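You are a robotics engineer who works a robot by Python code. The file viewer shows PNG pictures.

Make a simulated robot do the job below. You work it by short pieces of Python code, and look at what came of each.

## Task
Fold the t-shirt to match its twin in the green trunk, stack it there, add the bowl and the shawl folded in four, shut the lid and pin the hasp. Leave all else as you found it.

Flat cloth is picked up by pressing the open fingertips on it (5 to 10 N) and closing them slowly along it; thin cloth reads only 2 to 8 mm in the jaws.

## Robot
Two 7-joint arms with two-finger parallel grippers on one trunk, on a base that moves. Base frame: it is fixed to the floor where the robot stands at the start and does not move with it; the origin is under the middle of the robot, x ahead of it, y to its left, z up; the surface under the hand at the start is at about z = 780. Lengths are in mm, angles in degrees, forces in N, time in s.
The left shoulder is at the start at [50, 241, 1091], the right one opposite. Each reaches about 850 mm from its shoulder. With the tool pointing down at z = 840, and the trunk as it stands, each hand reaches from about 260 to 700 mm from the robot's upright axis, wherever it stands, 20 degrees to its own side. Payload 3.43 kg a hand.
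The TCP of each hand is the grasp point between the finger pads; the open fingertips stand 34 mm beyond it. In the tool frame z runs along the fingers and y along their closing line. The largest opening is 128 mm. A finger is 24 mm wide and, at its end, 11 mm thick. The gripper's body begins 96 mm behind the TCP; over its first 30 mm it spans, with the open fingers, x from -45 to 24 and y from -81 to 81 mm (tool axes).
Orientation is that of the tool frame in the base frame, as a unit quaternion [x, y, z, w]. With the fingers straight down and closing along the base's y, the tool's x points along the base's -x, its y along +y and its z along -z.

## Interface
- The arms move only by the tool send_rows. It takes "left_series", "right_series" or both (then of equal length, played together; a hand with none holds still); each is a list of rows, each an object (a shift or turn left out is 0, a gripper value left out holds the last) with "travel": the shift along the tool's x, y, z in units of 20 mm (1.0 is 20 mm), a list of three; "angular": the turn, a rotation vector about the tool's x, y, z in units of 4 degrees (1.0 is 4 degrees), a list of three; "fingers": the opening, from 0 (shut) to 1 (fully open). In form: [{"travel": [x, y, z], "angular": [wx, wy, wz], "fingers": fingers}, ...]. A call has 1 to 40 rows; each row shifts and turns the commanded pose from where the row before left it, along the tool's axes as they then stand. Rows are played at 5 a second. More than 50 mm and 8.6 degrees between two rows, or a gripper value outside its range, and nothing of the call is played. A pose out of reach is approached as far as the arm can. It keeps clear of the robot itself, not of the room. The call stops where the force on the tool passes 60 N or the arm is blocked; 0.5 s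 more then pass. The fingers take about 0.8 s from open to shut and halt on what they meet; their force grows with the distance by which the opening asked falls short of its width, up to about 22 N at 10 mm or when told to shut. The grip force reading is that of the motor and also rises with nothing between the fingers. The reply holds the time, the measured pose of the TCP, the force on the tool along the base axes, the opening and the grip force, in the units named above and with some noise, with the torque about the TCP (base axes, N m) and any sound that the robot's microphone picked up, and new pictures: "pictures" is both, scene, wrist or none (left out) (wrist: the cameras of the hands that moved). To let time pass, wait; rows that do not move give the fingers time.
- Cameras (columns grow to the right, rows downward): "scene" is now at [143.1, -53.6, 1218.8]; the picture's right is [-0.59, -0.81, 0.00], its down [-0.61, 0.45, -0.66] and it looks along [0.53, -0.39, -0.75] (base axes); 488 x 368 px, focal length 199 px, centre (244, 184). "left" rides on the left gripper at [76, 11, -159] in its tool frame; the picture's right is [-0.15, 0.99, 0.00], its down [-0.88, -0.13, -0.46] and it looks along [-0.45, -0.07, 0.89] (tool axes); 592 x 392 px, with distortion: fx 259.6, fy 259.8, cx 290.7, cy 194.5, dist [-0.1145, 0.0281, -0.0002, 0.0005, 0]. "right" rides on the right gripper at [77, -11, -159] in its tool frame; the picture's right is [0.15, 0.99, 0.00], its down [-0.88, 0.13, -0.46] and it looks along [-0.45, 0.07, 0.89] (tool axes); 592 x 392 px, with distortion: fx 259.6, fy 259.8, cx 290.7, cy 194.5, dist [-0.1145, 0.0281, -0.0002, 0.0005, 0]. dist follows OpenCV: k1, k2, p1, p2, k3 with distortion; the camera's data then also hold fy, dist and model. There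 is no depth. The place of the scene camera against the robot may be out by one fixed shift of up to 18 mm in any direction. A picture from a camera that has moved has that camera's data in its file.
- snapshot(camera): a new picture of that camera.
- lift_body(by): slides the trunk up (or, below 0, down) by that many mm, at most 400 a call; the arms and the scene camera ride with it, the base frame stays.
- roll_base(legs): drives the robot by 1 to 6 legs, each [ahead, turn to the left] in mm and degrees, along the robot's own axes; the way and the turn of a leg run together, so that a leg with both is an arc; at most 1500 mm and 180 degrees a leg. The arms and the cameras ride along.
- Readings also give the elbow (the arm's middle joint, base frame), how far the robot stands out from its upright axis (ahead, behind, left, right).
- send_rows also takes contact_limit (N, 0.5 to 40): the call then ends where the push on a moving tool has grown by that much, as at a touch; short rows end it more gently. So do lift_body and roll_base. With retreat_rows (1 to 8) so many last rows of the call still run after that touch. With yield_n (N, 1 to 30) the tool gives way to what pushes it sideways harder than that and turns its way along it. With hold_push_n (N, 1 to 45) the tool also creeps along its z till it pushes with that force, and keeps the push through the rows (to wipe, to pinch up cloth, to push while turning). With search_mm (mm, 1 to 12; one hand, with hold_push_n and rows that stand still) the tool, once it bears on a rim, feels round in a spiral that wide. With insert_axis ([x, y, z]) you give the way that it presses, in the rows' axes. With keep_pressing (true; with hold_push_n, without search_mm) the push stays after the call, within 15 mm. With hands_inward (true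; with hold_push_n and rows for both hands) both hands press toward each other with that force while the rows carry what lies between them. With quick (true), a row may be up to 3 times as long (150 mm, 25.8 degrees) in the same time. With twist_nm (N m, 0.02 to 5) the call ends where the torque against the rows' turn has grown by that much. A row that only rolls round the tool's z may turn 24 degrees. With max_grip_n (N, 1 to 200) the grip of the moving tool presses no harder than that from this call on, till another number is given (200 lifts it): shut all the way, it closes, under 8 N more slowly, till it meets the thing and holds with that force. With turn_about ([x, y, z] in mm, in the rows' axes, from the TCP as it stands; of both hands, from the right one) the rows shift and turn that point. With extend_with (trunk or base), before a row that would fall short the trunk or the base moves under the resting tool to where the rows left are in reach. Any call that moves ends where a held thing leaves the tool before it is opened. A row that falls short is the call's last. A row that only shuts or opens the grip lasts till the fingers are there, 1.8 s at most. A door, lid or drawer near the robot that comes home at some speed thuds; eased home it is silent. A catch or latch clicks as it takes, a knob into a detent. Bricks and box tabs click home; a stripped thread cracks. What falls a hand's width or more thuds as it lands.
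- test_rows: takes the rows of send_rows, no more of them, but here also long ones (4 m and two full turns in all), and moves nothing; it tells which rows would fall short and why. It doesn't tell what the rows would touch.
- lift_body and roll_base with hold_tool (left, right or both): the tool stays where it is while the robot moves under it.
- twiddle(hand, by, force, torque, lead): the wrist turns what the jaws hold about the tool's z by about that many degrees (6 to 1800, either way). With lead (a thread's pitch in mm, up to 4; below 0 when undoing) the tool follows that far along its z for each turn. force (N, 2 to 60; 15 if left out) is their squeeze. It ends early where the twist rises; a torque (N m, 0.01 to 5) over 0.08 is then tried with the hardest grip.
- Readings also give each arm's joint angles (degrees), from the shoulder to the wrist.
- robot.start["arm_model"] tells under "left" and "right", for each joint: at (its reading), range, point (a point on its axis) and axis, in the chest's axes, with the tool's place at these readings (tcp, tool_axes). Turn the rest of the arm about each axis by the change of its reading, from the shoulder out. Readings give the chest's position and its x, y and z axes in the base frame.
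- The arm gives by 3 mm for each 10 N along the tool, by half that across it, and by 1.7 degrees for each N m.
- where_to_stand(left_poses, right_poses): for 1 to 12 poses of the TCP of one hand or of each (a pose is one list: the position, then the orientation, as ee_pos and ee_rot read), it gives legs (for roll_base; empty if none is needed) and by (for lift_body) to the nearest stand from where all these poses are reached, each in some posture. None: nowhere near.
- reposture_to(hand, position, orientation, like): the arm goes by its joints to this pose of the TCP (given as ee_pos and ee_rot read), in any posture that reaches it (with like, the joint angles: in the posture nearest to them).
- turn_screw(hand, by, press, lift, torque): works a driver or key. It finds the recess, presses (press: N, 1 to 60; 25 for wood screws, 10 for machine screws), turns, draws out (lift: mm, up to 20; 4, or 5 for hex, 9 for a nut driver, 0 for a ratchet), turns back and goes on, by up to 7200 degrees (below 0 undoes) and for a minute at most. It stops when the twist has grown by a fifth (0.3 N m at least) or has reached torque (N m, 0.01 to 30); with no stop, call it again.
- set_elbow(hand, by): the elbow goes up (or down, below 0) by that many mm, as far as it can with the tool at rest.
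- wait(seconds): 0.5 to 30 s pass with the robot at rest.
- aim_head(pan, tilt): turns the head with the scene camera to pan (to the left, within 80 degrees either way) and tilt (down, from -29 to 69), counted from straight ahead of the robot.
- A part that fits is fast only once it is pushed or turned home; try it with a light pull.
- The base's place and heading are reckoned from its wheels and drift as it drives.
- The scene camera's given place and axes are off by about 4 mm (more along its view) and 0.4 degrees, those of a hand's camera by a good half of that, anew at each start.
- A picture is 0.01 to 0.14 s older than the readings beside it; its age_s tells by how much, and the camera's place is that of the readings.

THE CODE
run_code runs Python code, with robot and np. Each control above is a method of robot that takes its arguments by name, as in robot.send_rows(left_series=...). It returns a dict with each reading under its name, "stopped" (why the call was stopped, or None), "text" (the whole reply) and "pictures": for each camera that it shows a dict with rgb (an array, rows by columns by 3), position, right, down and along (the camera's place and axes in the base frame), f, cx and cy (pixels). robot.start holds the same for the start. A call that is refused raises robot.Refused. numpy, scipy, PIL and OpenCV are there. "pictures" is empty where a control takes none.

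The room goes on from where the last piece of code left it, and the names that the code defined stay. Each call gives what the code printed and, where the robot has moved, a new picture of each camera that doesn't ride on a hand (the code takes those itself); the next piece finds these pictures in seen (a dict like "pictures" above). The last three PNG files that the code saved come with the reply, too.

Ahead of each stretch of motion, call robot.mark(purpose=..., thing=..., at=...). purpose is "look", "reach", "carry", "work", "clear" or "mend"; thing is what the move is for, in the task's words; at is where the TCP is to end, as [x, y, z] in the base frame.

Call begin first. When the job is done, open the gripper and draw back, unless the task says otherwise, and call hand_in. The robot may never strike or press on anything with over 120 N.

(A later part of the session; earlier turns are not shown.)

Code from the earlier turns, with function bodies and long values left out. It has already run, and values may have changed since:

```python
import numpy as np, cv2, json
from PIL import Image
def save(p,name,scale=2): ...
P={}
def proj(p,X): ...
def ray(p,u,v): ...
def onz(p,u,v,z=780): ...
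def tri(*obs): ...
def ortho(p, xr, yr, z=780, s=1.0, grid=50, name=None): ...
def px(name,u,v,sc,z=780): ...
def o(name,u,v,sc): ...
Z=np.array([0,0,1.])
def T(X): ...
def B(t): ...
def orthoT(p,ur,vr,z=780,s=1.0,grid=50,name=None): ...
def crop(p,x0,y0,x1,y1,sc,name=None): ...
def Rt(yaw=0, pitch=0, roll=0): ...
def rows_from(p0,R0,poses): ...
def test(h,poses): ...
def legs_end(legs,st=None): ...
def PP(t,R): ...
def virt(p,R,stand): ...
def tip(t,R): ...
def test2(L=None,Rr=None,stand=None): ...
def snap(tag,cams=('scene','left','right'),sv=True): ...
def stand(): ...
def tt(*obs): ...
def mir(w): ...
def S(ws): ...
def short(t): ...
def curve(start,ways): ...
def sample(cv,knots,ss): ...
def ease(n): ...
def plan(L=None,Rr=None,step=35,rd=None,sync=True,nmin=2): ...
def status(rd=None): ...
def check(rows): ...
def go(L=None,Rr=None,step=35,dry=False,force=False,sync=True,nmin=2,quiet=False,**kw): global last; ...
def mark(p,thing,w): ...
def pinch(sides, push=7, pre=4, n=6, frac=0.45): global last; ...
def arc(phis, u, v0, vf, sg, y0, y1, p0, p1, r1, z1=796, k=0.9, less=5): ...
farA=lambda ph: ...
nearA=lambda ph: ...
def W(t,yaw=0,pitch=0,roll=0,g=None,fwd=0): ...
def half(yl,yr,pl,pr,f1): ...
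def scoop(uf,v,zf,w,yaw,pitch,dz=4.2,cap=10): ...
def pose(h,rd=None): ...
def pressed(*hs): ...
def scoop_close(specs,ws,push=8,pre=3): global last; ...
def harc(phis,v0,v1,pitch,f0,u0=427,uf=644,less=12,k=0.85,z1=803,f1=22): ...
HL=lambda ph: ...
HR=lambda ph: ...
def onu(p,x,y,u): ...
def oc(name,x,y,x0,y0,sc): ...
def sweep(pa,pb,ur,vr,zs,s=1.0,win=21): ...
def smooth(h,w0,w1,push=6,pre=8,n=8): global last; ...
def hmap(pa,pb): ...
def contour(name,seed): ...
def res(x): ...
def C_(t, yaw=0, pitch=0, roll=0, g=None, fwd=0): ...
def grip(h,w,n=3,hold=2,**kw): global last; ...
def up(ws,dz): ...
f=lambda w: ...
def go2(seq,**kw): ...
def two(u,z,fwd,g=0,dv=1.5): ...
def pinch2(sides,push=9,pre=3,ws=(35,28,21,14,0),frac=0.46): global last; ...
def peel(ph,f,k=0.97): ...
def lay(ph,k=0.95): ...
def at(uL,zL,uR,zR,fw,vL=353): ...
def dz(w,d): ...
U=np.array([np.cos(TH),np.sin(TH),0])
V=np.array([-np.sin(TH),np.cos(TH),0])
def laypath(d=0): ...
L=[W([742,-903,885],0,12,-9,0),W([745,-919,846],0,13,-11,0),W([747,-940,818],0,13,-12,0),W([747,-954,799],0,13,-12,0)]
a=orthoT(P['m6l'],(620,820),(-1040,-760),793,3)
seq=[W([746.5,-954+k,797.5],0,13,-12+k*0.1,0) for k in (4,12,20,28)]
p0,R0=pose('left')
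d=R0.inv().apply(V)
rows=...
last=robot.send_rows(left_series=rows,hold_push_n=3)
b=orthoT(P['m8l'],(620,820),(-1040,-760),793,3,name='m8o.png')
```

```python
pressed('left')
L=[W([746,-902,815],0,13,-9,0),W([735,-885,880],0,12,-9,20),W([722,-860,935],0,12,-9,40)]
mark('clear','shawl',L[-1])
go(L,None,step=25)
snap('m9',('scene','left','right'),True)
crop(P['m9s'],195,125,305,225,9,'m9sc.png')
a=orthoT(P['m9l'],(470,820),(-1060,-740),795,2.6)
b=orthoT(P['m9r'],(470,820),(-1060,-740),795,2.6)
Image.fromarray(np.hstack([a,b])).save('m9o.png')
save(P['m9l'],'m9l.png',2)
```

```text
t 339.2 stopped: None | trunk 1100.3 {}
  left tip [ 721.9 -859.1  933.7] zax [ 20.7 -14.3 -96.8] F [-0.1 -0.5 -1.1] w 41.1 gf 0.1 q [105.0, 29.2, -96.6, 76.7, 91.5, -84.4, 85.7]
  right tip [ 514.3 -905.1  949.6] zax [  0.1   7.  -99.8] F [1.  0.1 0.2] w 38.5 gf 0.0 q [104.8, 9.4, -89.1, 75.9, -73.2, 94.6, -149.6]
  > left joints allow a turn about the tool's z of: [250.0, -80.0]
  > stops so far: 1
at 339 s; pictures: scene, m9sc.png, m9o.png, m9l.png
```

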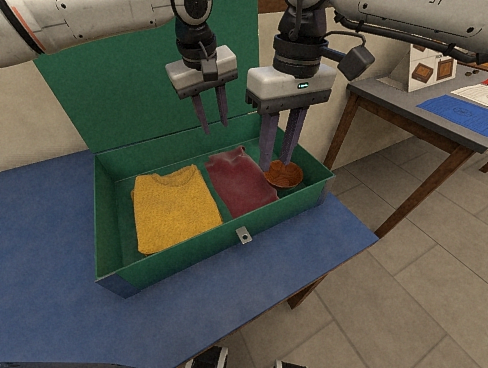

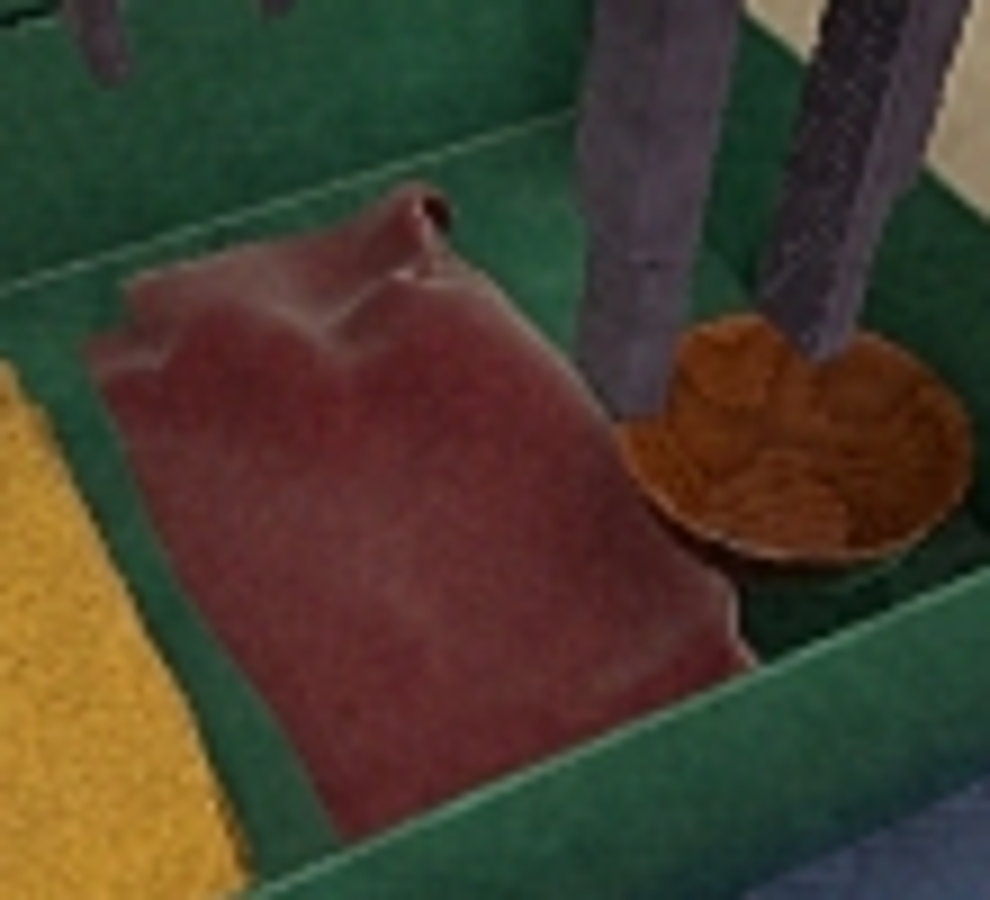

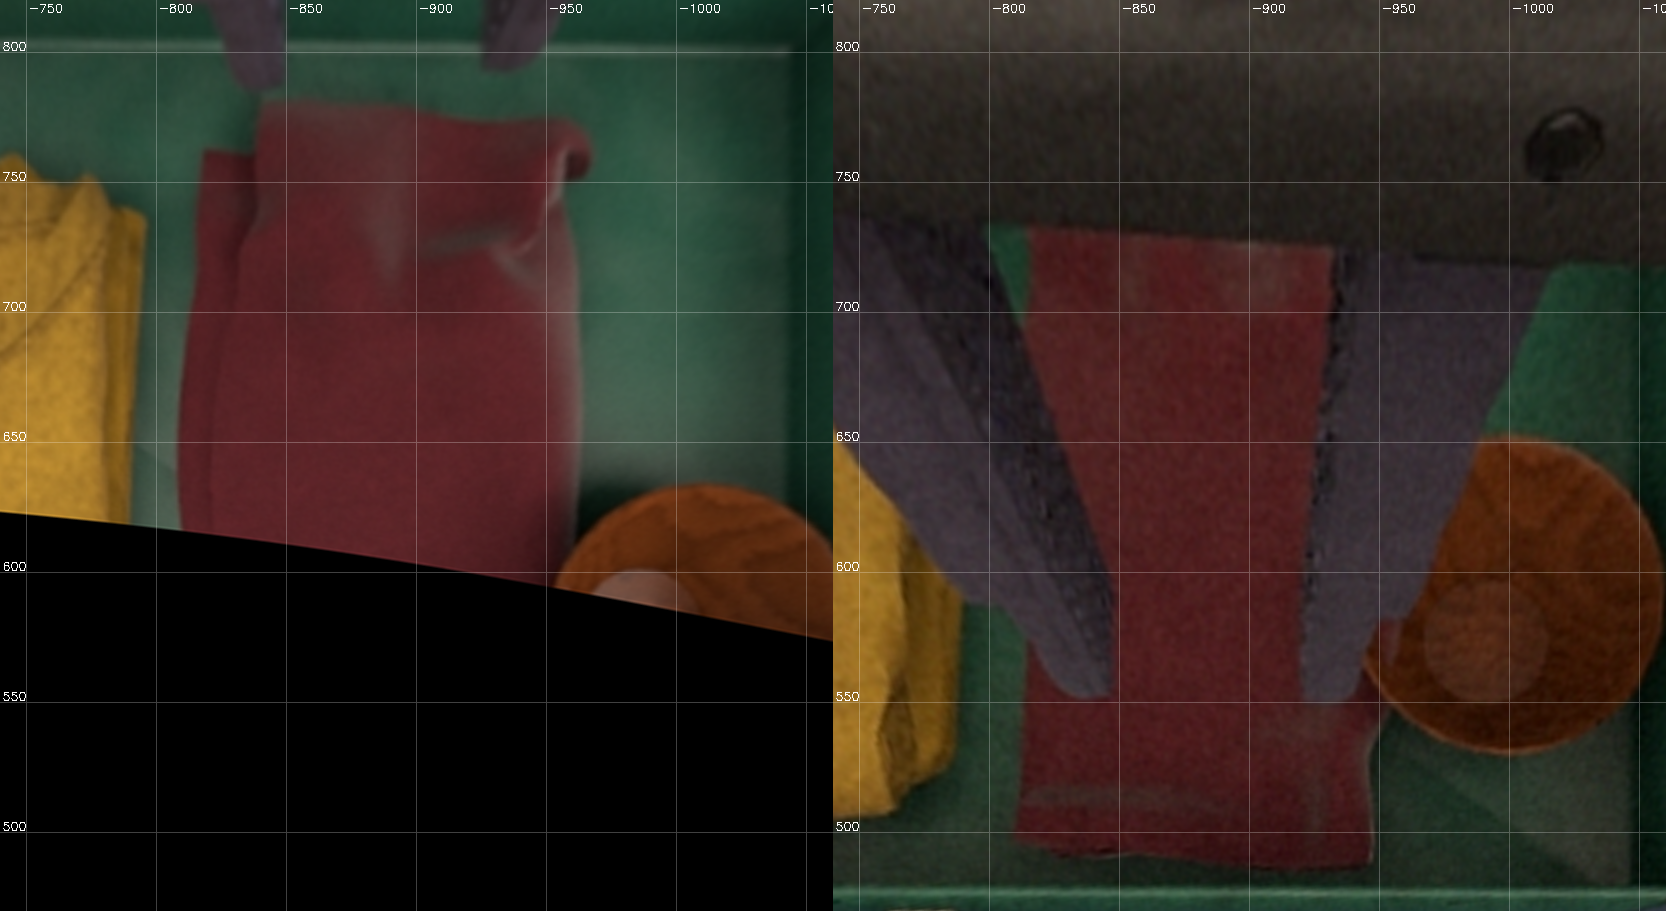

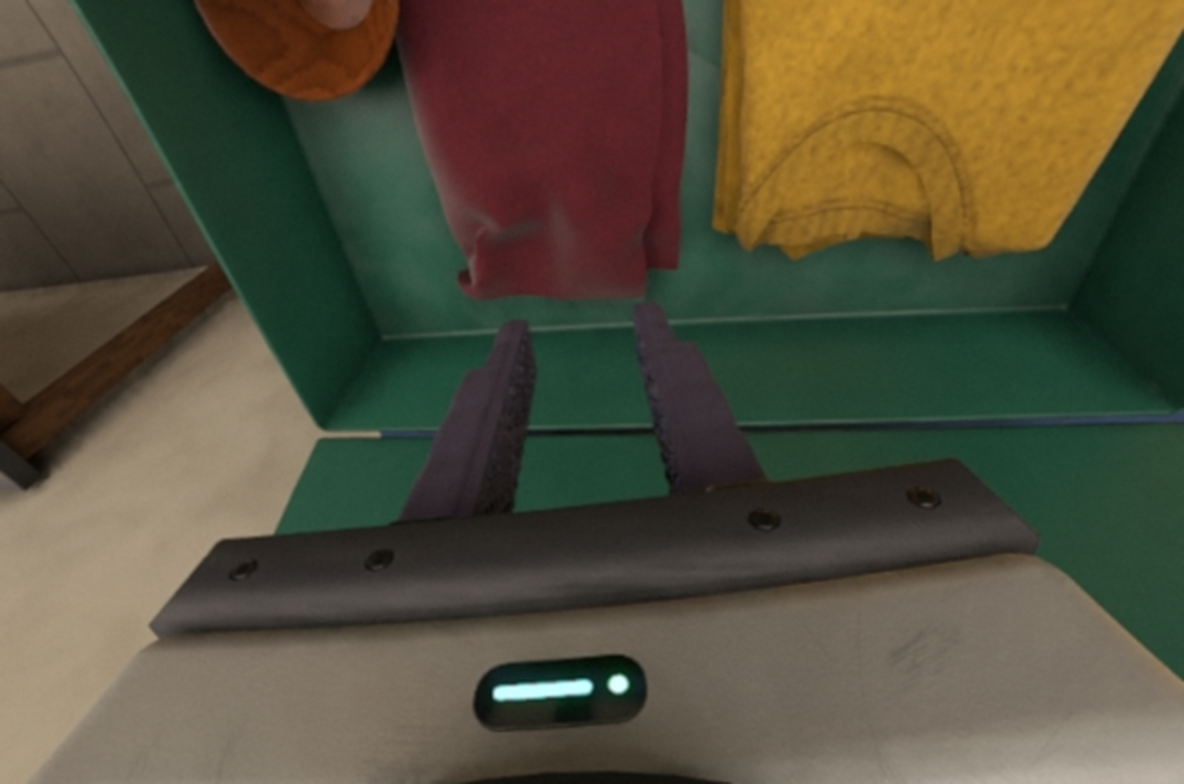

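```python
def oc2(name,x,y,x0,y0,sc): return (P[name],x0+(x+0.5)/sc-0.5,y0+(y+0.5)/sc-0.5)
crop(P['m9l'],210,60,360,165,7,'m9lc.png')
print('curl top',tt(oc2('m9s',415,195,195,125,9),o('m9l',470,288,2)))
print('dart',tt(oc2('m9s',398,275,195,125,9),o('m9l',490,232,2)))
print('top corner',tt(oc2('m9s',127,283,195,125,9),o('m9l',644,293,2)))
print('low corner',tt(oc2('m9s',82,347,195,125,9),o('m9l',678,268,2)))
```

```text
curl top (array([ 750.4, -947.3,  823.6]), array([0.2, 0.2]))
dart (array([ 717. , -925. ,  819.6]), array([1.1, 1.1]))
top corner (array([ 771.6, -840.3,  807.5]), array([0.6, 0.6]))
low corner (array([ 763.2, -817.9,  792.4]), array([0.5, 0.5]))
at 339 s; pictures: m9lc.png
```

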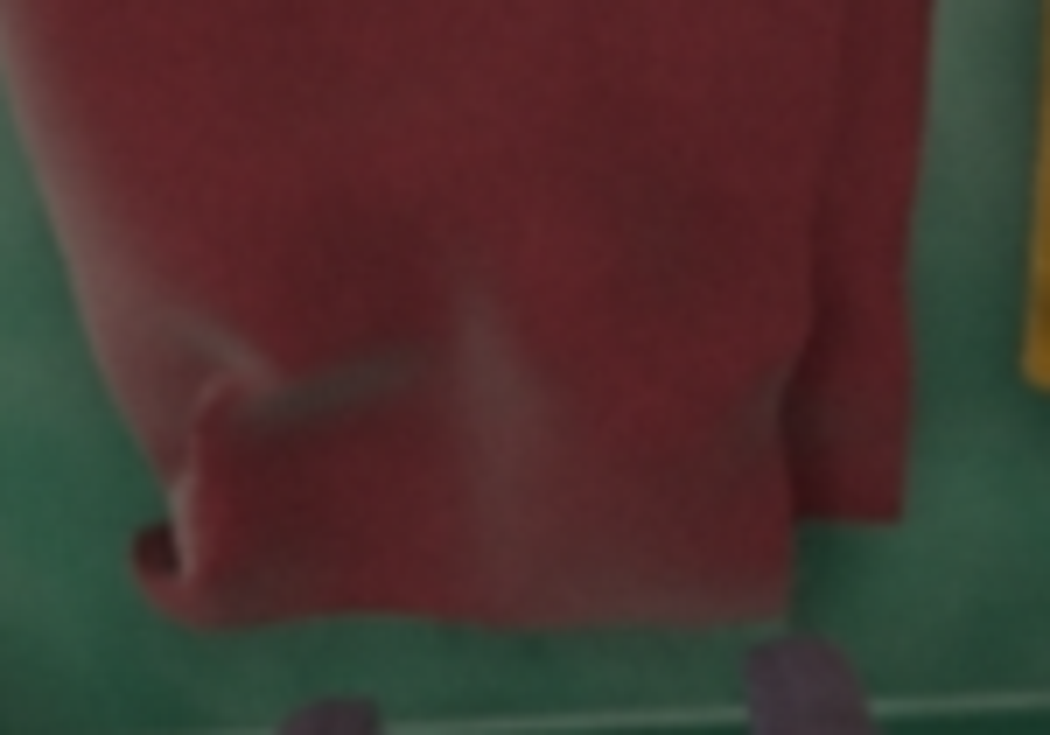

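```python
robot.mark(purpose='look',thing='hasp',at=[float(x) for x in last['left_ee_pos']])
last=robot.aim_head(pan=22,tilt=26)
snap('n0',('scene',),True)
print(T(P['n0s']['position']))
```

```text
[ 295.8 -699.1 1268.4]
at 340 s; pictures: scene, n0s.png
```

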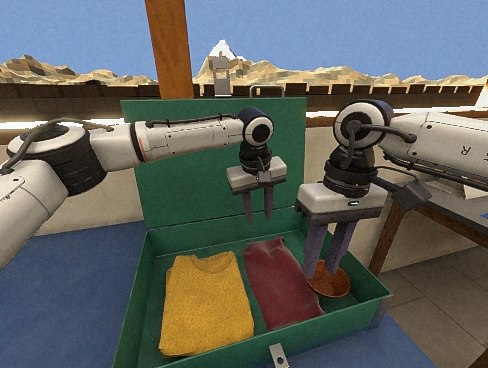

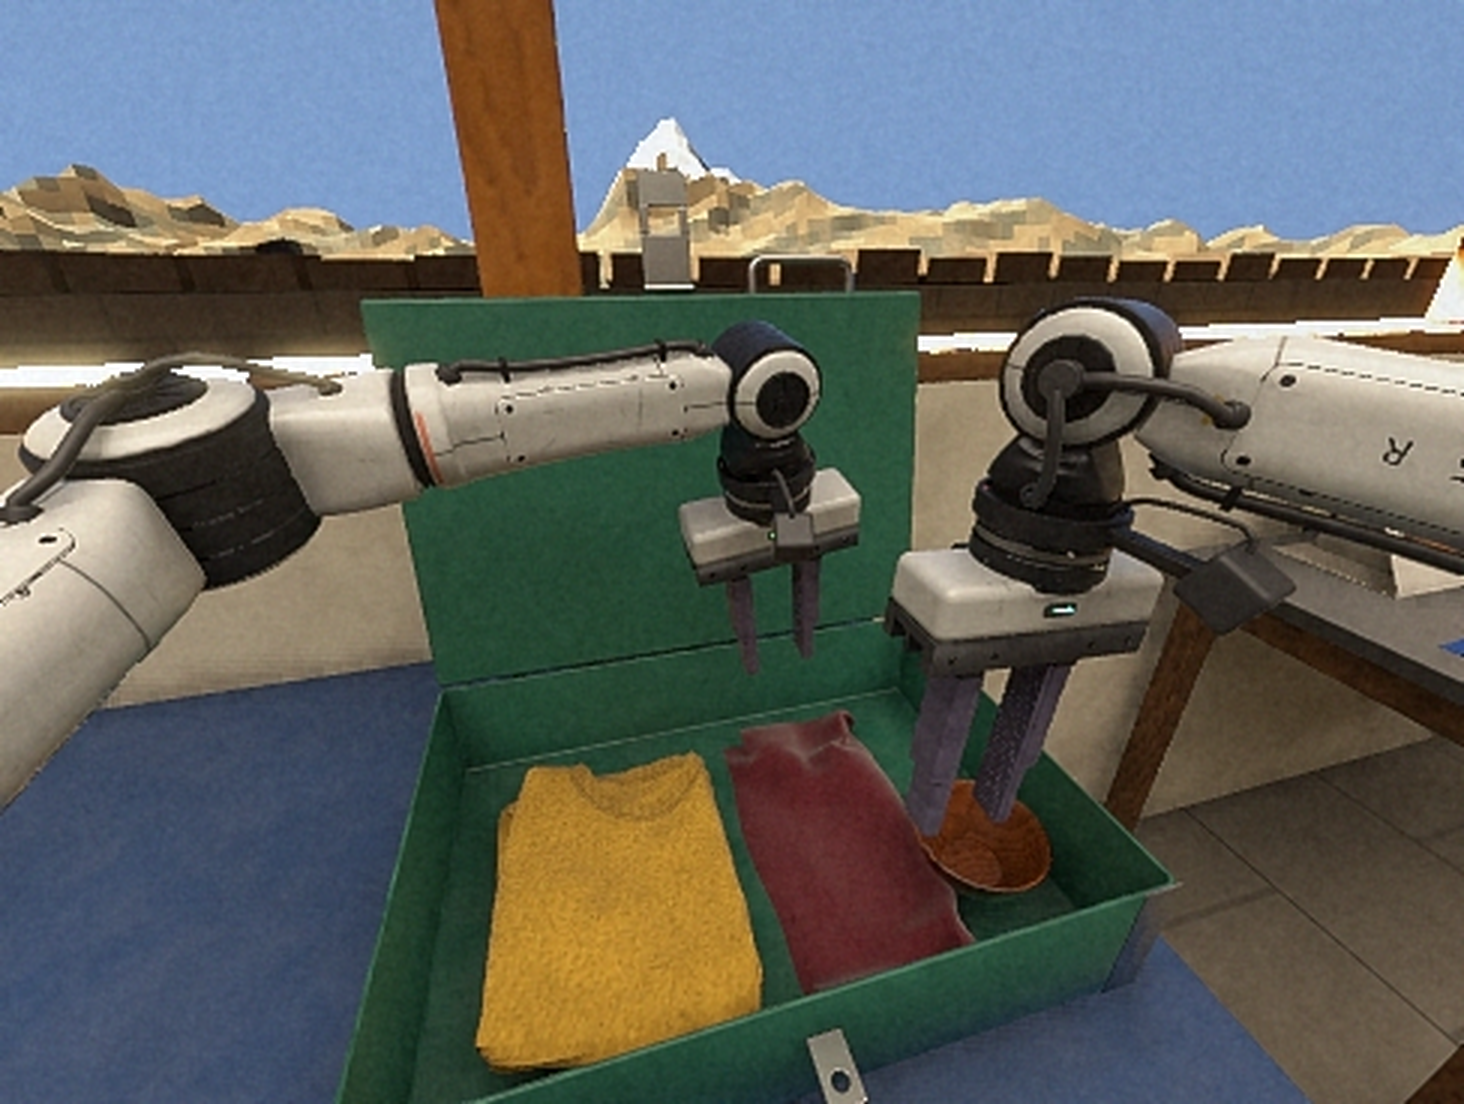

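```python
def avg(tag,cam,n=6):
    ps=[robot.snapshot(camera=cam)['pictures'][cam] for _ in range(n)]
    p=dict(ps[-1]); p['rgb']=np.mean([q['rgb'].astype(np.float32) for q in ps],0).round().astype(np.uint8); P[tag+cam[0]]=p; return p
p=avg('n1','scene')
crop(p,195,45,315,115,11,'n1c.png')
crop(p,105,85,165,135,12,'n1c2.png')
print('TL corner',tt(o('n0s',361,300,3),o('m1s',110,178,3)), tt(o('n0s',361,300,3),o('m0s',122,192,3)))
for nm,x,y in (('hingeL',441,686),('hingeR',910,612),('TL',361,300),('TR',919,293)):
    print(nm,[onu(p,(x+.5)/3-.5,(y+.5)/3-.5,u) for u in (812,870,900)])
print('hingeL',tt(o('n0s',441,685,3),o('m2l',1108,378,2),o('m1l',972,272,2)))
print('hingeR',tt(o('m2l',203,461,2),o('m1l',298,345,2),o('m9l',320,438,2),o('m5l',357,424,2)))
print('rim BR',tt(o('m2l',207,448,2),o('m1l',302,336,2),o('m9l',322,427,2),o('m5l',362,413,2)))
```

```text
TL corner (array([ 800.2, -569.2, 1243.7]), array([0.4, 0.4])) (array([ 764. , -579.3, 1245.4]), array([0.4, 0.4]))
hingeL [array([ 812. , -551.5,  902.1]), array([ 870. , -534.9,  860.9]), array([ 900. , -526.3,  839.6])]
hingeR [array([  812. , -1055.1,   902.1]), array([  870. , -1095. ,   860.9]), array([  900. , -1115.7,   839.6])]
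TL [array([ 812. , -566.5, 1243.1]), array([ 870. , -551.6, 1240.2]), array([ 900. , -543.9, 1238.8])]
TR [array([  812. , -1014.4,  1242.3]), array([  870. , -1049.8,  1239.4]), array([  900. , -1068.2,  1237.9])]
hingeL (array([ 820.1, -550.3,  893.7]), array([3.4, 3.1, 1.4]))
hingeR (array([  816. , -1054. ,   889.8]), array([0.9, 1.1, 0.5, 0.6]))
rim BR (array([  810.5, -1050.7,   885.2]), array([0.8, 0.6, 1.1, 1.1]))
at 340 s; pictures: n1c.png, n1c2.png
```

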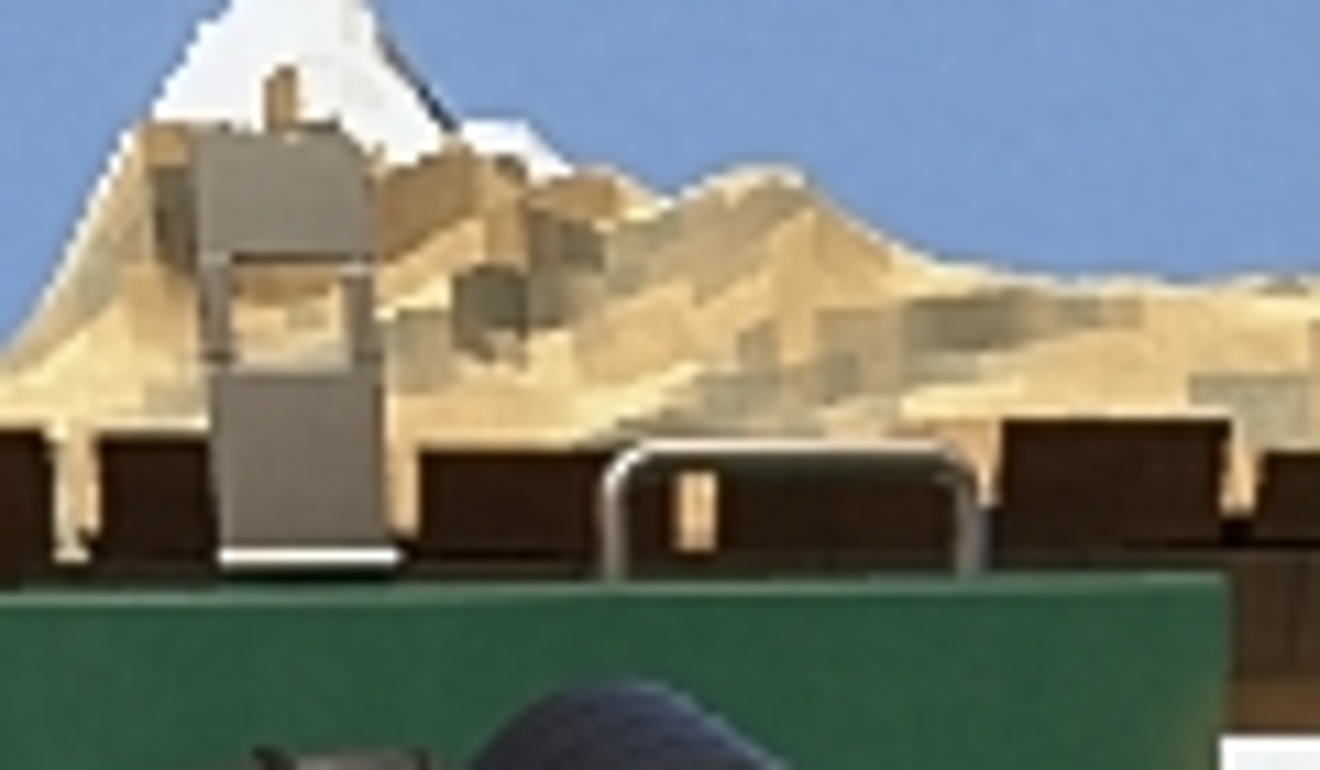

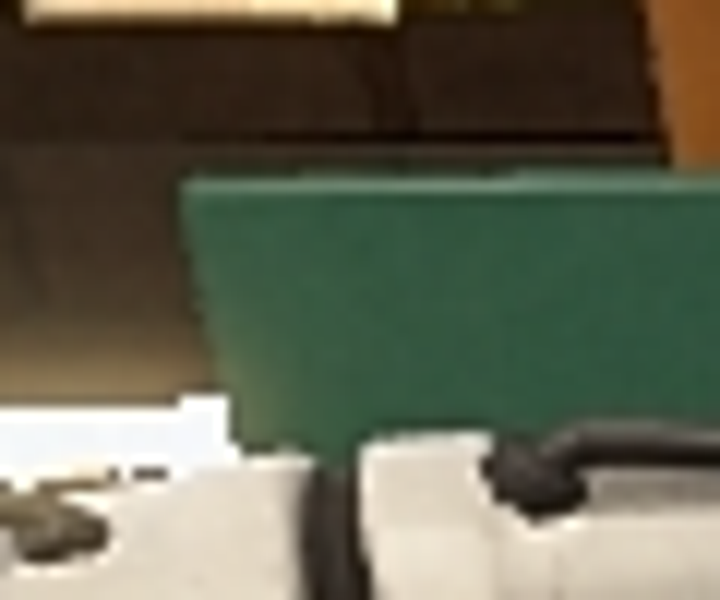

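```python
def cpx(x,y): return (195+(x+.5)/11-.5,45+(y+.5)/11-.5)
def onlid(p,x,y,off=0,lean=10.0):
    o_,d=ray(p,x,y); n=np.cos(np.radians(lean))*U-np.sin(np.radians(lean))*Z
    X0=B([816,-800,899])+off*n
    return T(o_+d*((X0-o_)@n)/(d@n))
for nm,x,y in (('lid top mid',500,587),('hasp BL',218,565),('hasp BR',398,565),('hasp knuckle top',305,548),('win BL',232,372),('win BR',355,372),('win TL',228,260),('win TR',347,260),('hasp TL',197,132),('hasp TR',365,128),('bar L leg',613,540),('bar R leg',970,540),('bar top edge',790,438),('bar mid',790,450),('bar bottom edge',790,462)):
    print(nm,onlid(p,*cpx(x,y),off=4))
print('staple hole',tt(o('m0r',505,288,2),o('m1r',615,156,2),o('m2r',631,154,2),o('m3r',730,167,2),o('m4r',993,222,2),o('m5r',780,170,2)))
crop(P['m4r'],455,80,535,160,12,'st1.png'); crop(P['m2r'],285,50,345,115,14,'st2.png')
```

```text
lid top mid [ 880.2 -849.3 1239.9]
hasp BL [ 881.2 -778.4 1245.7]
hasp BR [ 881.1 -823.3 1245.2]
hasp knuckle top [ 881.8 -800.1 1249.3]
win BL [ 888.6 -785.5 1287.7]
win BR [ 888.6 -815.5 1287.9]
win TL [ 892.8 -786.6 1311.3]
win TR [ 892.9 -815.3 1311.8]
hasp TL [ 897.4 -781.7 1337.3]
hasp TR [ 897.7 -821.6 1339.4]
bar L leg [ 882.  -879.6 1250.4]
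bar R leg [ 881.9 -978.9 1249.7]
bar top edge [ 886.2 -928.1 1273.8]
bar mid [ 885.7 -928.1 1271.1]
bar bottom edge [ 885.2 -928.  1268.3]
staple hole (array([ 440.3, -799.8,  853.1]), array([1.7, 0.4, 0.6, 0.4, 0.5, 0.4]))
at 340 s; pictures: st1.png, st2.png
```

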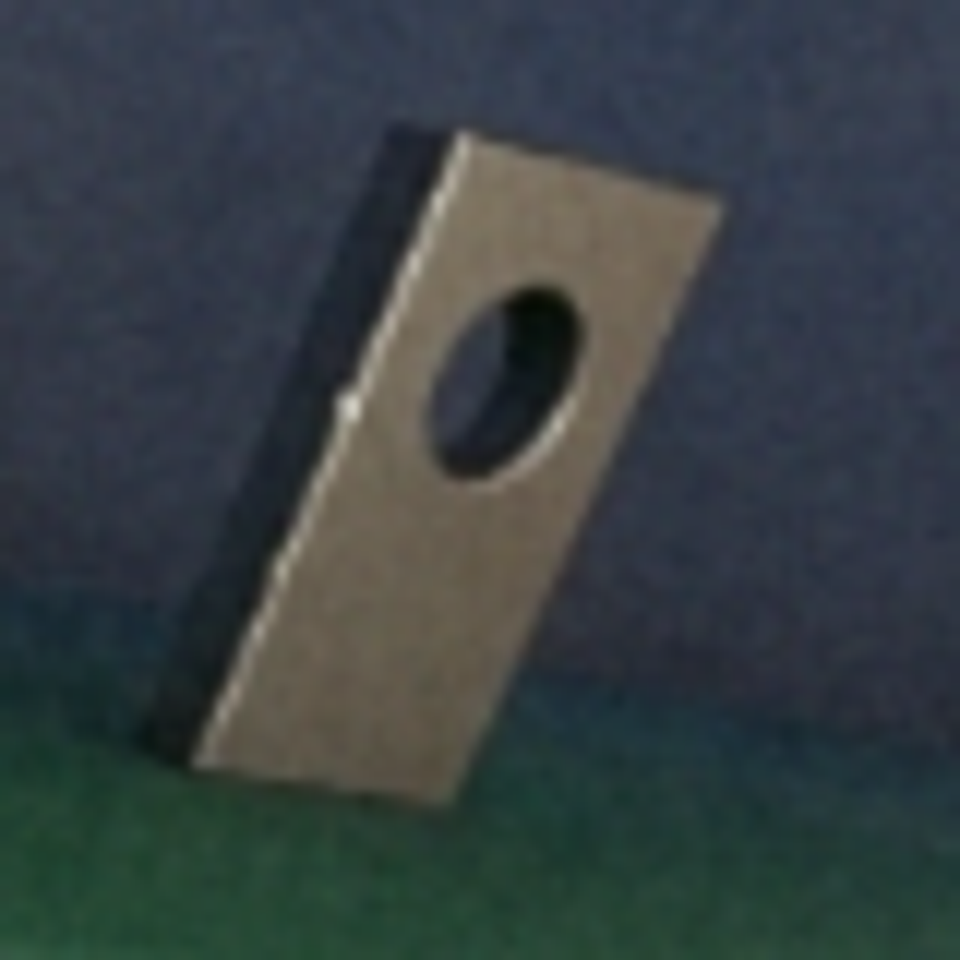

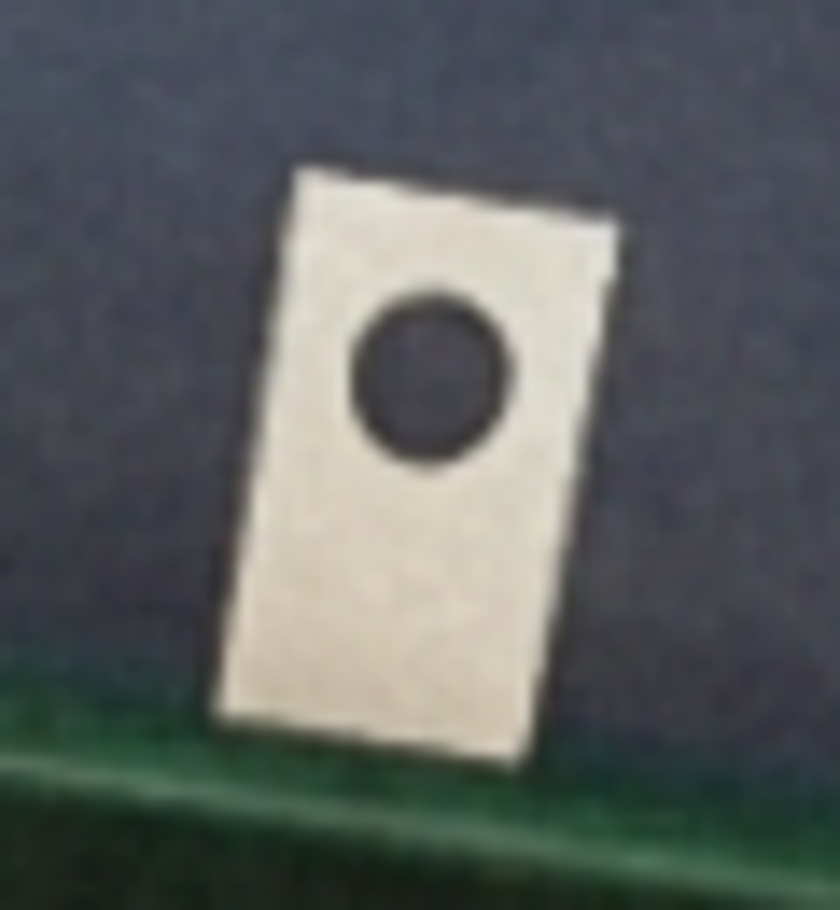

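```python
HC=np.array([813.,888.]); 
def barpos(phi,R=382.,v=-925): return np.array([HC[0]-R*np.cos(np.radians(phi)),v,HC[1]+R*np.sin(np.radians(phi))])
def Wbar(phi,theta,swing,yaw,g,depth=13,R=382.,v=-925):
    w=W([0,0,0],yaw,0,swing,g,theta); z=w[1].apply([0,0,1])
    return (B(barpos(phi,R,v))+(depth-34)*z,w[1],g)
print(barpos(100.8),stand())
s0=stand()[0]
for dh in (0,10,15,20):
  st=(s0[0],s0[1],stand()[1]+dh)
  for yaw in (-90,90):
    for up in (0,130):
      ps=[dz(Wbar(ph,th,sw,yaw,30),-up) for ph,th,sw in ((100.8,85,0),(80,85,5),(60,80,12),(40,72,20),(20,62,25),(0,55,25))]
      print(dh,yaw,up,short(test2(None,ps,stand=st))[:200])
print('pin',tt(o('m5r',1168,697,2),o('m1r',1100,690,2),o('m4r',1180,708,2)))
```

```text
[ 884.57966217 -925.         1263.23372978] (array([ 137.2, -627.2]), np.float64(-37.2))
0 -90 0 right row 1 (row 1: the arm would meet the robot's body; short by 44.0 mm and 11.0 
0 -90 130 right row 1, 2 (row 1: the arm would meet the other arm; short by 36.0 mm and 11.0 
0 90 0 right row 1, 2, 3, 4, 6 (row 1: joint 7 at its end (1 is at the shoulder); short by 306.0 mm and 82.0 
0 90 130 right row 1, 2, 3, 4, 5, 6 (row 1: joint 7 at its end (1 is at the shoulder); short by 228.0 mm and 71.0 
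10 -90 0 OK
10 -90 130 OK
10 90 0 right row 1, 2, 3, 4, 5, 6 (row 1: joint 7 at its end (1 is at the shoulder); short by 289.0 mm and 77.0 
10 90 130 right row 1, 2, 3, 4, 5, 6 (row 1: joint 7 at its end (1 is at the shoulder); short by 202.0 mm and 65.0 
15 -90 0 OK
15 -90 130 OK
15 90 0 right row 1, 2, 3, 4, 5, 6 (row 1: joint 7 at its end (1 is at the shoulder); short by 285.0 mm and 74.0 
15 90 130 right row 1, 2, 3, 4, 5, 6 (row 1: joint 7 at its end (1 is at the shoulder); short by 196.0 mm and 62.0 
20 -90 0 right row 5, 6 (row 5: joint 4 at its end (1 is at the shoulder); short by 53.0 mm and 5.0 
20 -90 130 OK
20 90 0 right row 1, 2, 3, 4, 5, 6 (row 1: joint 7 at its end (1 is at the shoulder); short by 283.0 mm and 72.0 
20 90 130 right row 2, 3, 4, 5, 6 (row 2: joint 5, 7 at its end (1 is at the shoulder); short by 80.0 mm and 4.0 
pin (array([960.9, -45.5, 847.3]), array([1.1, 0.6, 0.5]))
at 340 s; pictures: scene
```

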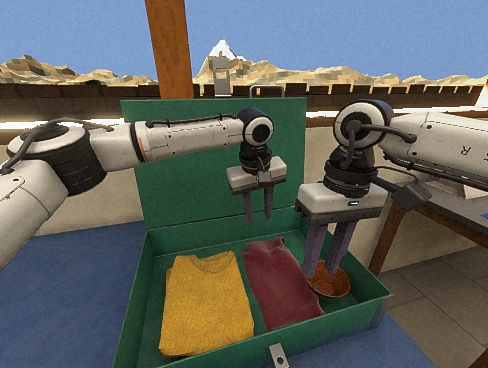

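```python
def Wp(pt,yaw,pitch,g,d=9,flip=False):
    # pt: point of the pin that lies on the finger axis, d behind the fingertips
    R=Rt(yaw+180,-pitch) if flip else Rt(yaw,pitch)
    return (B(pt)+(d-34)*R.apply([0,0,1]),R,g)
h0=stand()[1]
for dh in (0,12):
    st=(s0[0],s0[1],h0+dh)
    for pit in (38,42,46,50,55):
        print('fetch',dh,pit,[short(test2([Wp([800,-300,950],20,pit,30),Wp([961,-45,838],31,pit,30)],None,stand=st))[:70]])
for back in (0,60,120):
    hh=np.radians(h0+12); st=(s0[0]-back*np.cos(hh),s0[1]-back*np.sin(hh),h0+12)
    for pit in (35,46,52):
        for yaw in (0,-15,-90):
            print('insert',back,pit,yaw,short(test2([Wp([480,-650,1000],yaw,pit,30),Wp([440,-800,915],yaw,pit,30),Wp([440,-800,868],yaw,pit,30)],[W([330,-1150,950],-20,20)]*3,stand=st))[:110])
```

```text
fetch 0 38 ['OK']
fetch 0 42 ['OK']
fetch 0 46 ['OK']
fetch 0 50 ['OK']
fetch 0 55 ['OK']
fetch 12 38 ['left  row 2 (row 2: the arm is stretched; short by 12.0 mm and 0.0 ']
fetch 12 42 ['OK']
fetch 12 46 ['OK']
fetch 12 50 ['OK']
fetch 12 55 ['OK']
insert 0 35 0 left  row 1, 2 (row 1: the arm would meet the robot's body; short by 13.0 mm and 1.0 
insert 0 35 -15 left  row 1, 2 (row 1: the arm would meet the robot's body; short by 21.0 mm and 2.0 
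insert 0 35 -90 OK
insert 0 46 0 left  row 1, 2, 3 (row 1: the arm would meet the robot's body; short by 28.0 mm and 3.0 
insert 0 46 -15 left  row 1, 2, 3 (row 1: joint 4 at its end (1 is at the shoulder); short by 54.0 mm and 8.0 
insert 0 46 -90 left  row 1, 2, 3 (row 1: joint 4 at its end (1 is at the shoulder); short by 31.0 mm and 10.0 
insert 0 52 0 left  row 1, 2, 3 (row 1: the arm would meet the robot's body; short by 38.0 mm and 6.0 
insert 0 52 -15 left  row 1, 2, 3 (row 1: joint 4 at its end (1 is at the shoulder); short by 69.0 mm and 10.0 
insert 0 52 -90 left  row 1, 2, 3 (row 1: joint 4 at its end (1 is at the shoulder); short by 54.0 mm and 19.0 
insert 60 35 0 OK
insert 60 35 -15 OK
insert 60 35 -90 OK
insert 60 46 0 OK
insert 60 46 -15 left  row 1 (row 1: joint 4 at its end (1 is at the shoulder); short by 5.0 mm and 1.0 
insert 60 46 -90 OK
insert 60 52 0 OK
insert 60 52 -15 left  row 1 (row 1: joint 4 at its end (1 is at the shoulder); short by 22.0 mm and 4.0 
insert 60 52 -90 OK
insert 120 35 0 OK
insert 120 35 -15 OK
insert 120 35 -90 OK
insert 120 46 0 OK
insert 120 46 -15 OK
insert 120 46 -90 OK
insert 120 52 0 OK
insert 120 52 -15 OK
insert 120 52 -90 OK
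at 340 s; pictures: scene
```

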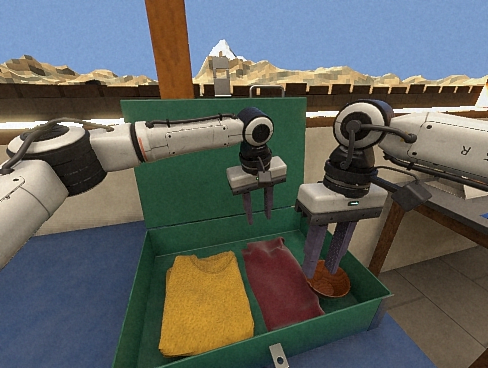

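```python
for pit in (30,33,35,37):
    print('fetch',pit,short(test2([Wp([800,-300,950],20,pit,30),Wp([961,-45,834],33,pit,30)],None))[:80])
for dh in (10,13):
  st=(s0[0],s0[1],h0+dh)
  for up in (0,70,130):
    for pit in (37,42):
        for yaw in (0,10):
            print('insert',dh,up,pit,yaw,short(test2([dz(Wp([520,-700,960],yaw,pit,30),-up),dz(Wp([440,-800,925],yaw,pit,30),-up),dz(Wp([440,-800,868],yaw,pit,30),-up)],[W([330,-1150,950],-20,20)]*3,stand=st))[:110])
```

```text
fetch 30 left  row 2 (row 2: the arm is stretched; short by 29.0 mm and 1.0 
fetch 33 left  row 2 (row 2: the arm is stretched; short by 16.0 mm and 1.0 
fetch 35 left  row 2 (row 2: the arm is stretched; short by 8.0 mm and 0.0 
fetch 37 OK
insert 10 0 37 0 OK
insert 10 0 37 10 OK
insert 10 0 42 0 OK
insert 10 0 42 10 OK
insert 10 70 37 0 OK
insert 10 70 37 10 OK
insert 10 70 42 0 OK
insert 10 70 42 10 OK
insert 10 130 37 0 OK
insert 10 130 37 10 OK
insert 10 130 42 0 OK
insert 10 130 42 10 OK
insert 13 0 37 0 OK
insert 13 0 37 10 OK
insert 13 0 42 0 OK
insert 13 0 42 10 OK
insert 13 70 37 0 OK
insert 13 70 37 10 OK
insert 13 70 42 0 OK
insert 13 70 42 10 OK
insert 13 130 37 0 OK
insert 13 130 37 10 OK
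insert 13 130 42 0 OK
insert 13 130 42 10 OK
at 340 s; pictures: scene
```

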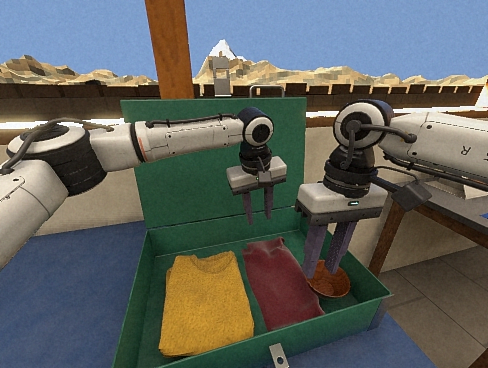

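```python
mark('reach','lid',B(barpos(100.8)))
last=robot.roll_base(legs=[[0,12]]); status(); print(stand())
p=avg('n2','scene'); save(p,'n2s.png',3); snap('n2',('left','right'),True)
```

```text
t 341.7 stopped: None | trunk 1100.3 {}
  left tip [ 757.1 -734.   933.7] zax [ 23.1  -9.8 -96.8] F [ 0.1  0.  -1.1] w 41.1 gf 0.1 q [105.0, 29.2, -96.5, 76.6, 91.4, -84.4, 85.7]
  right tip [ 563.5 -821.9  949.5] zax [ -1.2   6.7 -99.8] F [ 1.2 -0.6  1.5] w 38.5 gf 0.1 q [104.8, 9.4, -89.1, 75.9, -73.2, 94.6, -149.7]
  > stops so far: 1
(array([ 136.3, -624.9]), np.float64(-25.4))
at 342 s; pictures: scene, n2s.png, n2l.png, n2r.png
```

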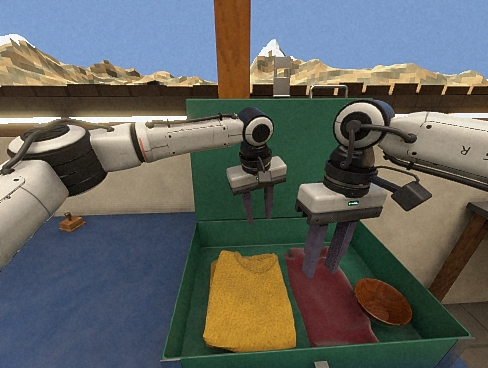

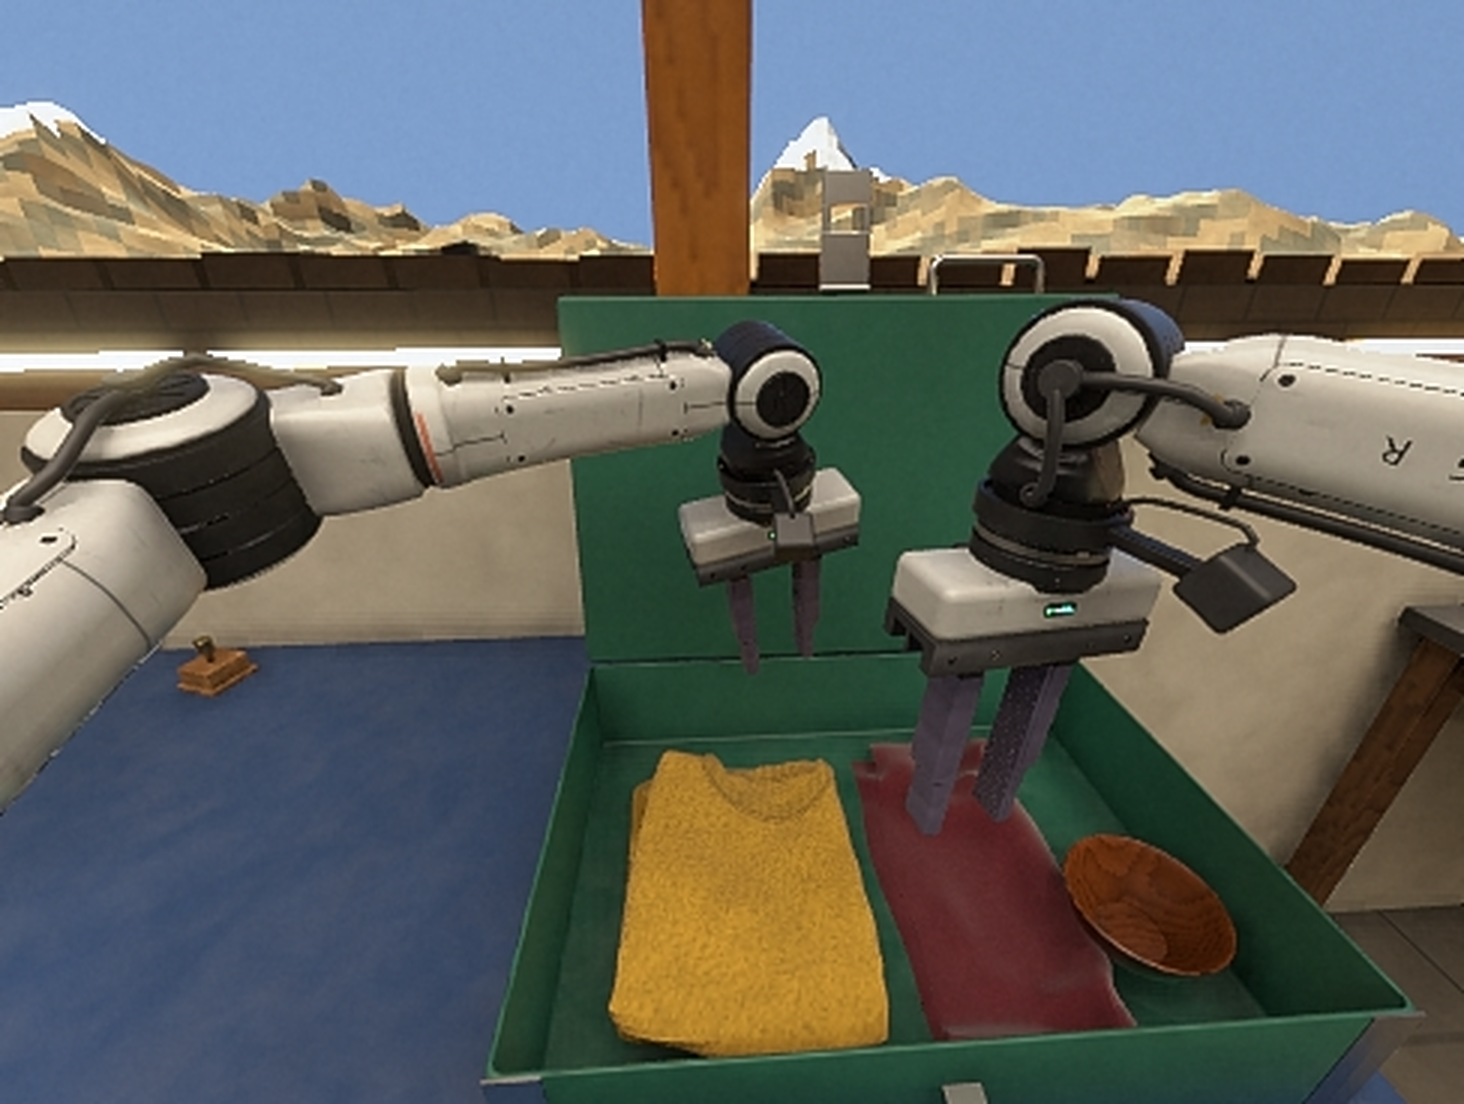

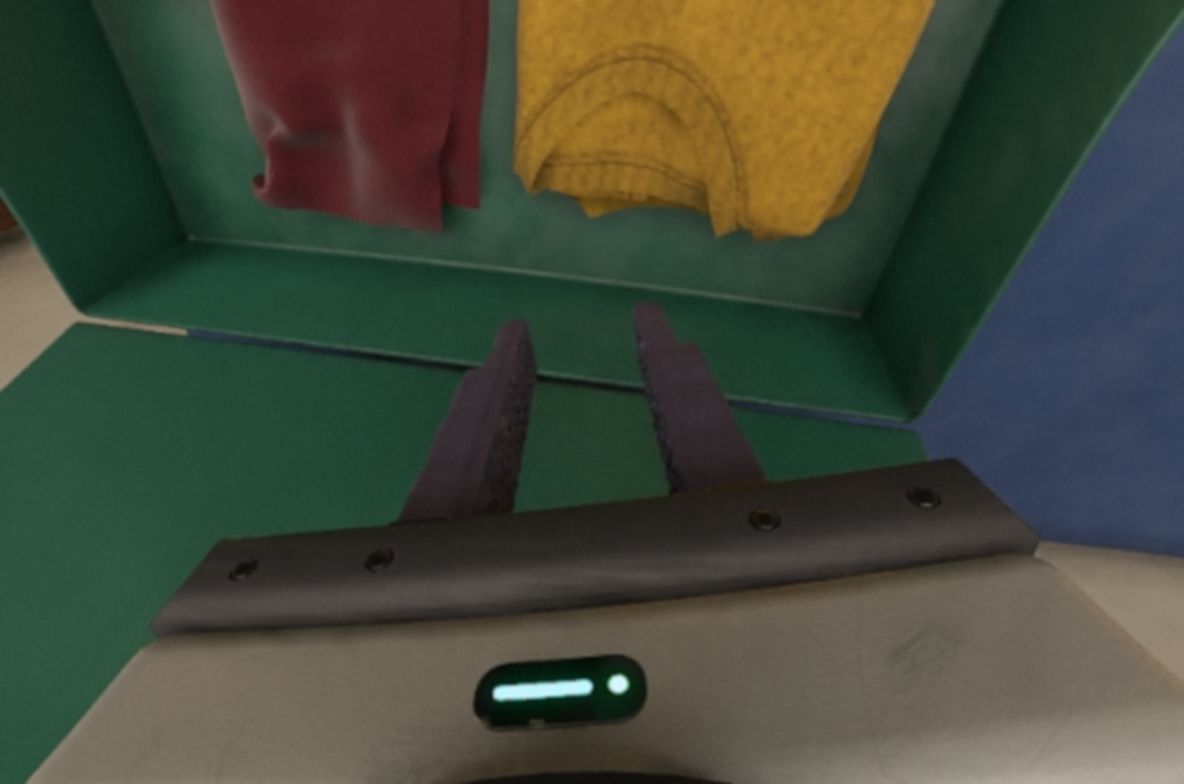

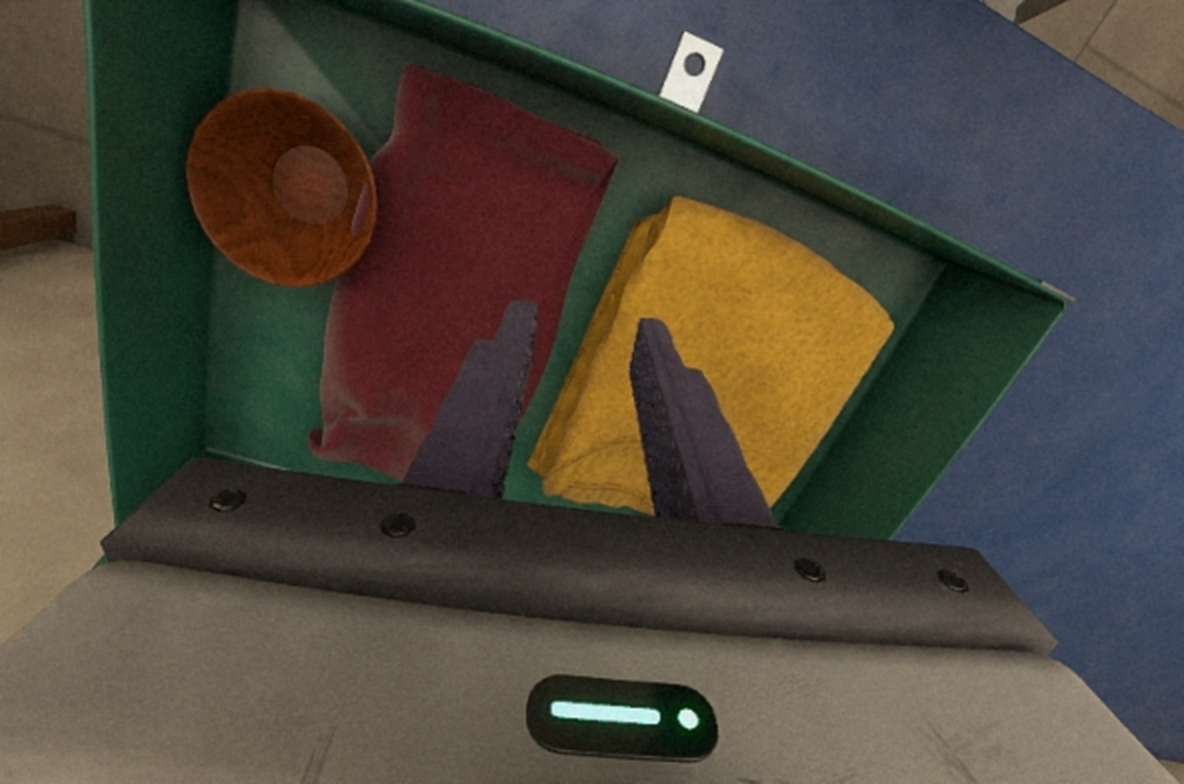

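```python
status()
print('staple',T(px('n2r',695,64,2,853.1)))
print('rim BR',T(px('n2l',83,311,2,885.2)),'hingeR',T(px('n2l',78,323,2,889.8)),'hingeL',T(px('n2l',917,430,2,889.8)))
p=P['n2s']
for nm,x,y in (('bar L',932,280),('bar R',1040,280),('bar mid',986,258),('hasp B',845,289),('hasp T',848,171),('TL',559,297)):
    print(nm,onlid(p,(x+.5)/3-.5,(y+.5)/3-.5,off=4))
print('pin top',T(px('n2s',203,640,3,845)))
def back(w,d): return (w[0]-d*w[1].apply([0,0,1]),w[1],w[2])
gR=Wbar(100.8,85,0,-90,30); preR=back(gR,75)
gL=Wp([961,-45,838],30,44,34); preL=back(gL,75)
Lw=[W([745,-620,985],12,18,-4,38),W([790,-380,975],22,32,0,36),preL]
Rw=[W([610,-870,1040],-20,0,0,36,20),W([710,-915,1180],-62,0,0,32,56),preR]
go(Lw,Rw,step=40,dry=True)
print(short(test2(Lw+[gL],Rw+[gR])))
```

```text
t 341.7 stopped: None | trunk 1100.3 {}
  left tip [ 757.1 -734.   933.7] zax [ 23.1  -9.8 -96.8] F [ 0.1  0.  -1.1] w 41.1 gf 0.1 q [105.0, 29.2, -96.5, 76.6, 91.4, -84.4, 85.7]
  right tip [ 563.5 -821.9  949.5] zax [ -1.2   6.7 -99.8] F [ 1.2 -0.6  1.5] w 38.5 gf 0.1 q [104.8, 9.4, -89.1, 75.9, -73.2, 94.6, -149.7]
  > stops so far: 1
staple [ 439.4 -800.1  853.1]
rim BR [  809.2 -1048.3   885.2] hingeR [  815.4 -1051.6   889.8] hingeL [ 818.2 -549.1  889.8]
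bar L [ 882.4 -879.1 1252.8]
bar R [ 882.4 -978.8 1252.6]
bar mid [ 885.6 -926.8 1270.4]
hasp B [ 881.2 -800.6 1245.7]
hasp T [ 897.2 -799.3 1336.7]
TL [ 880.2 -548.8 1240.1]
pin top [966.3 -45.3 845. ]
dry 23 rows: every row is in reach
OK
at 342 s; pictures: scene
```

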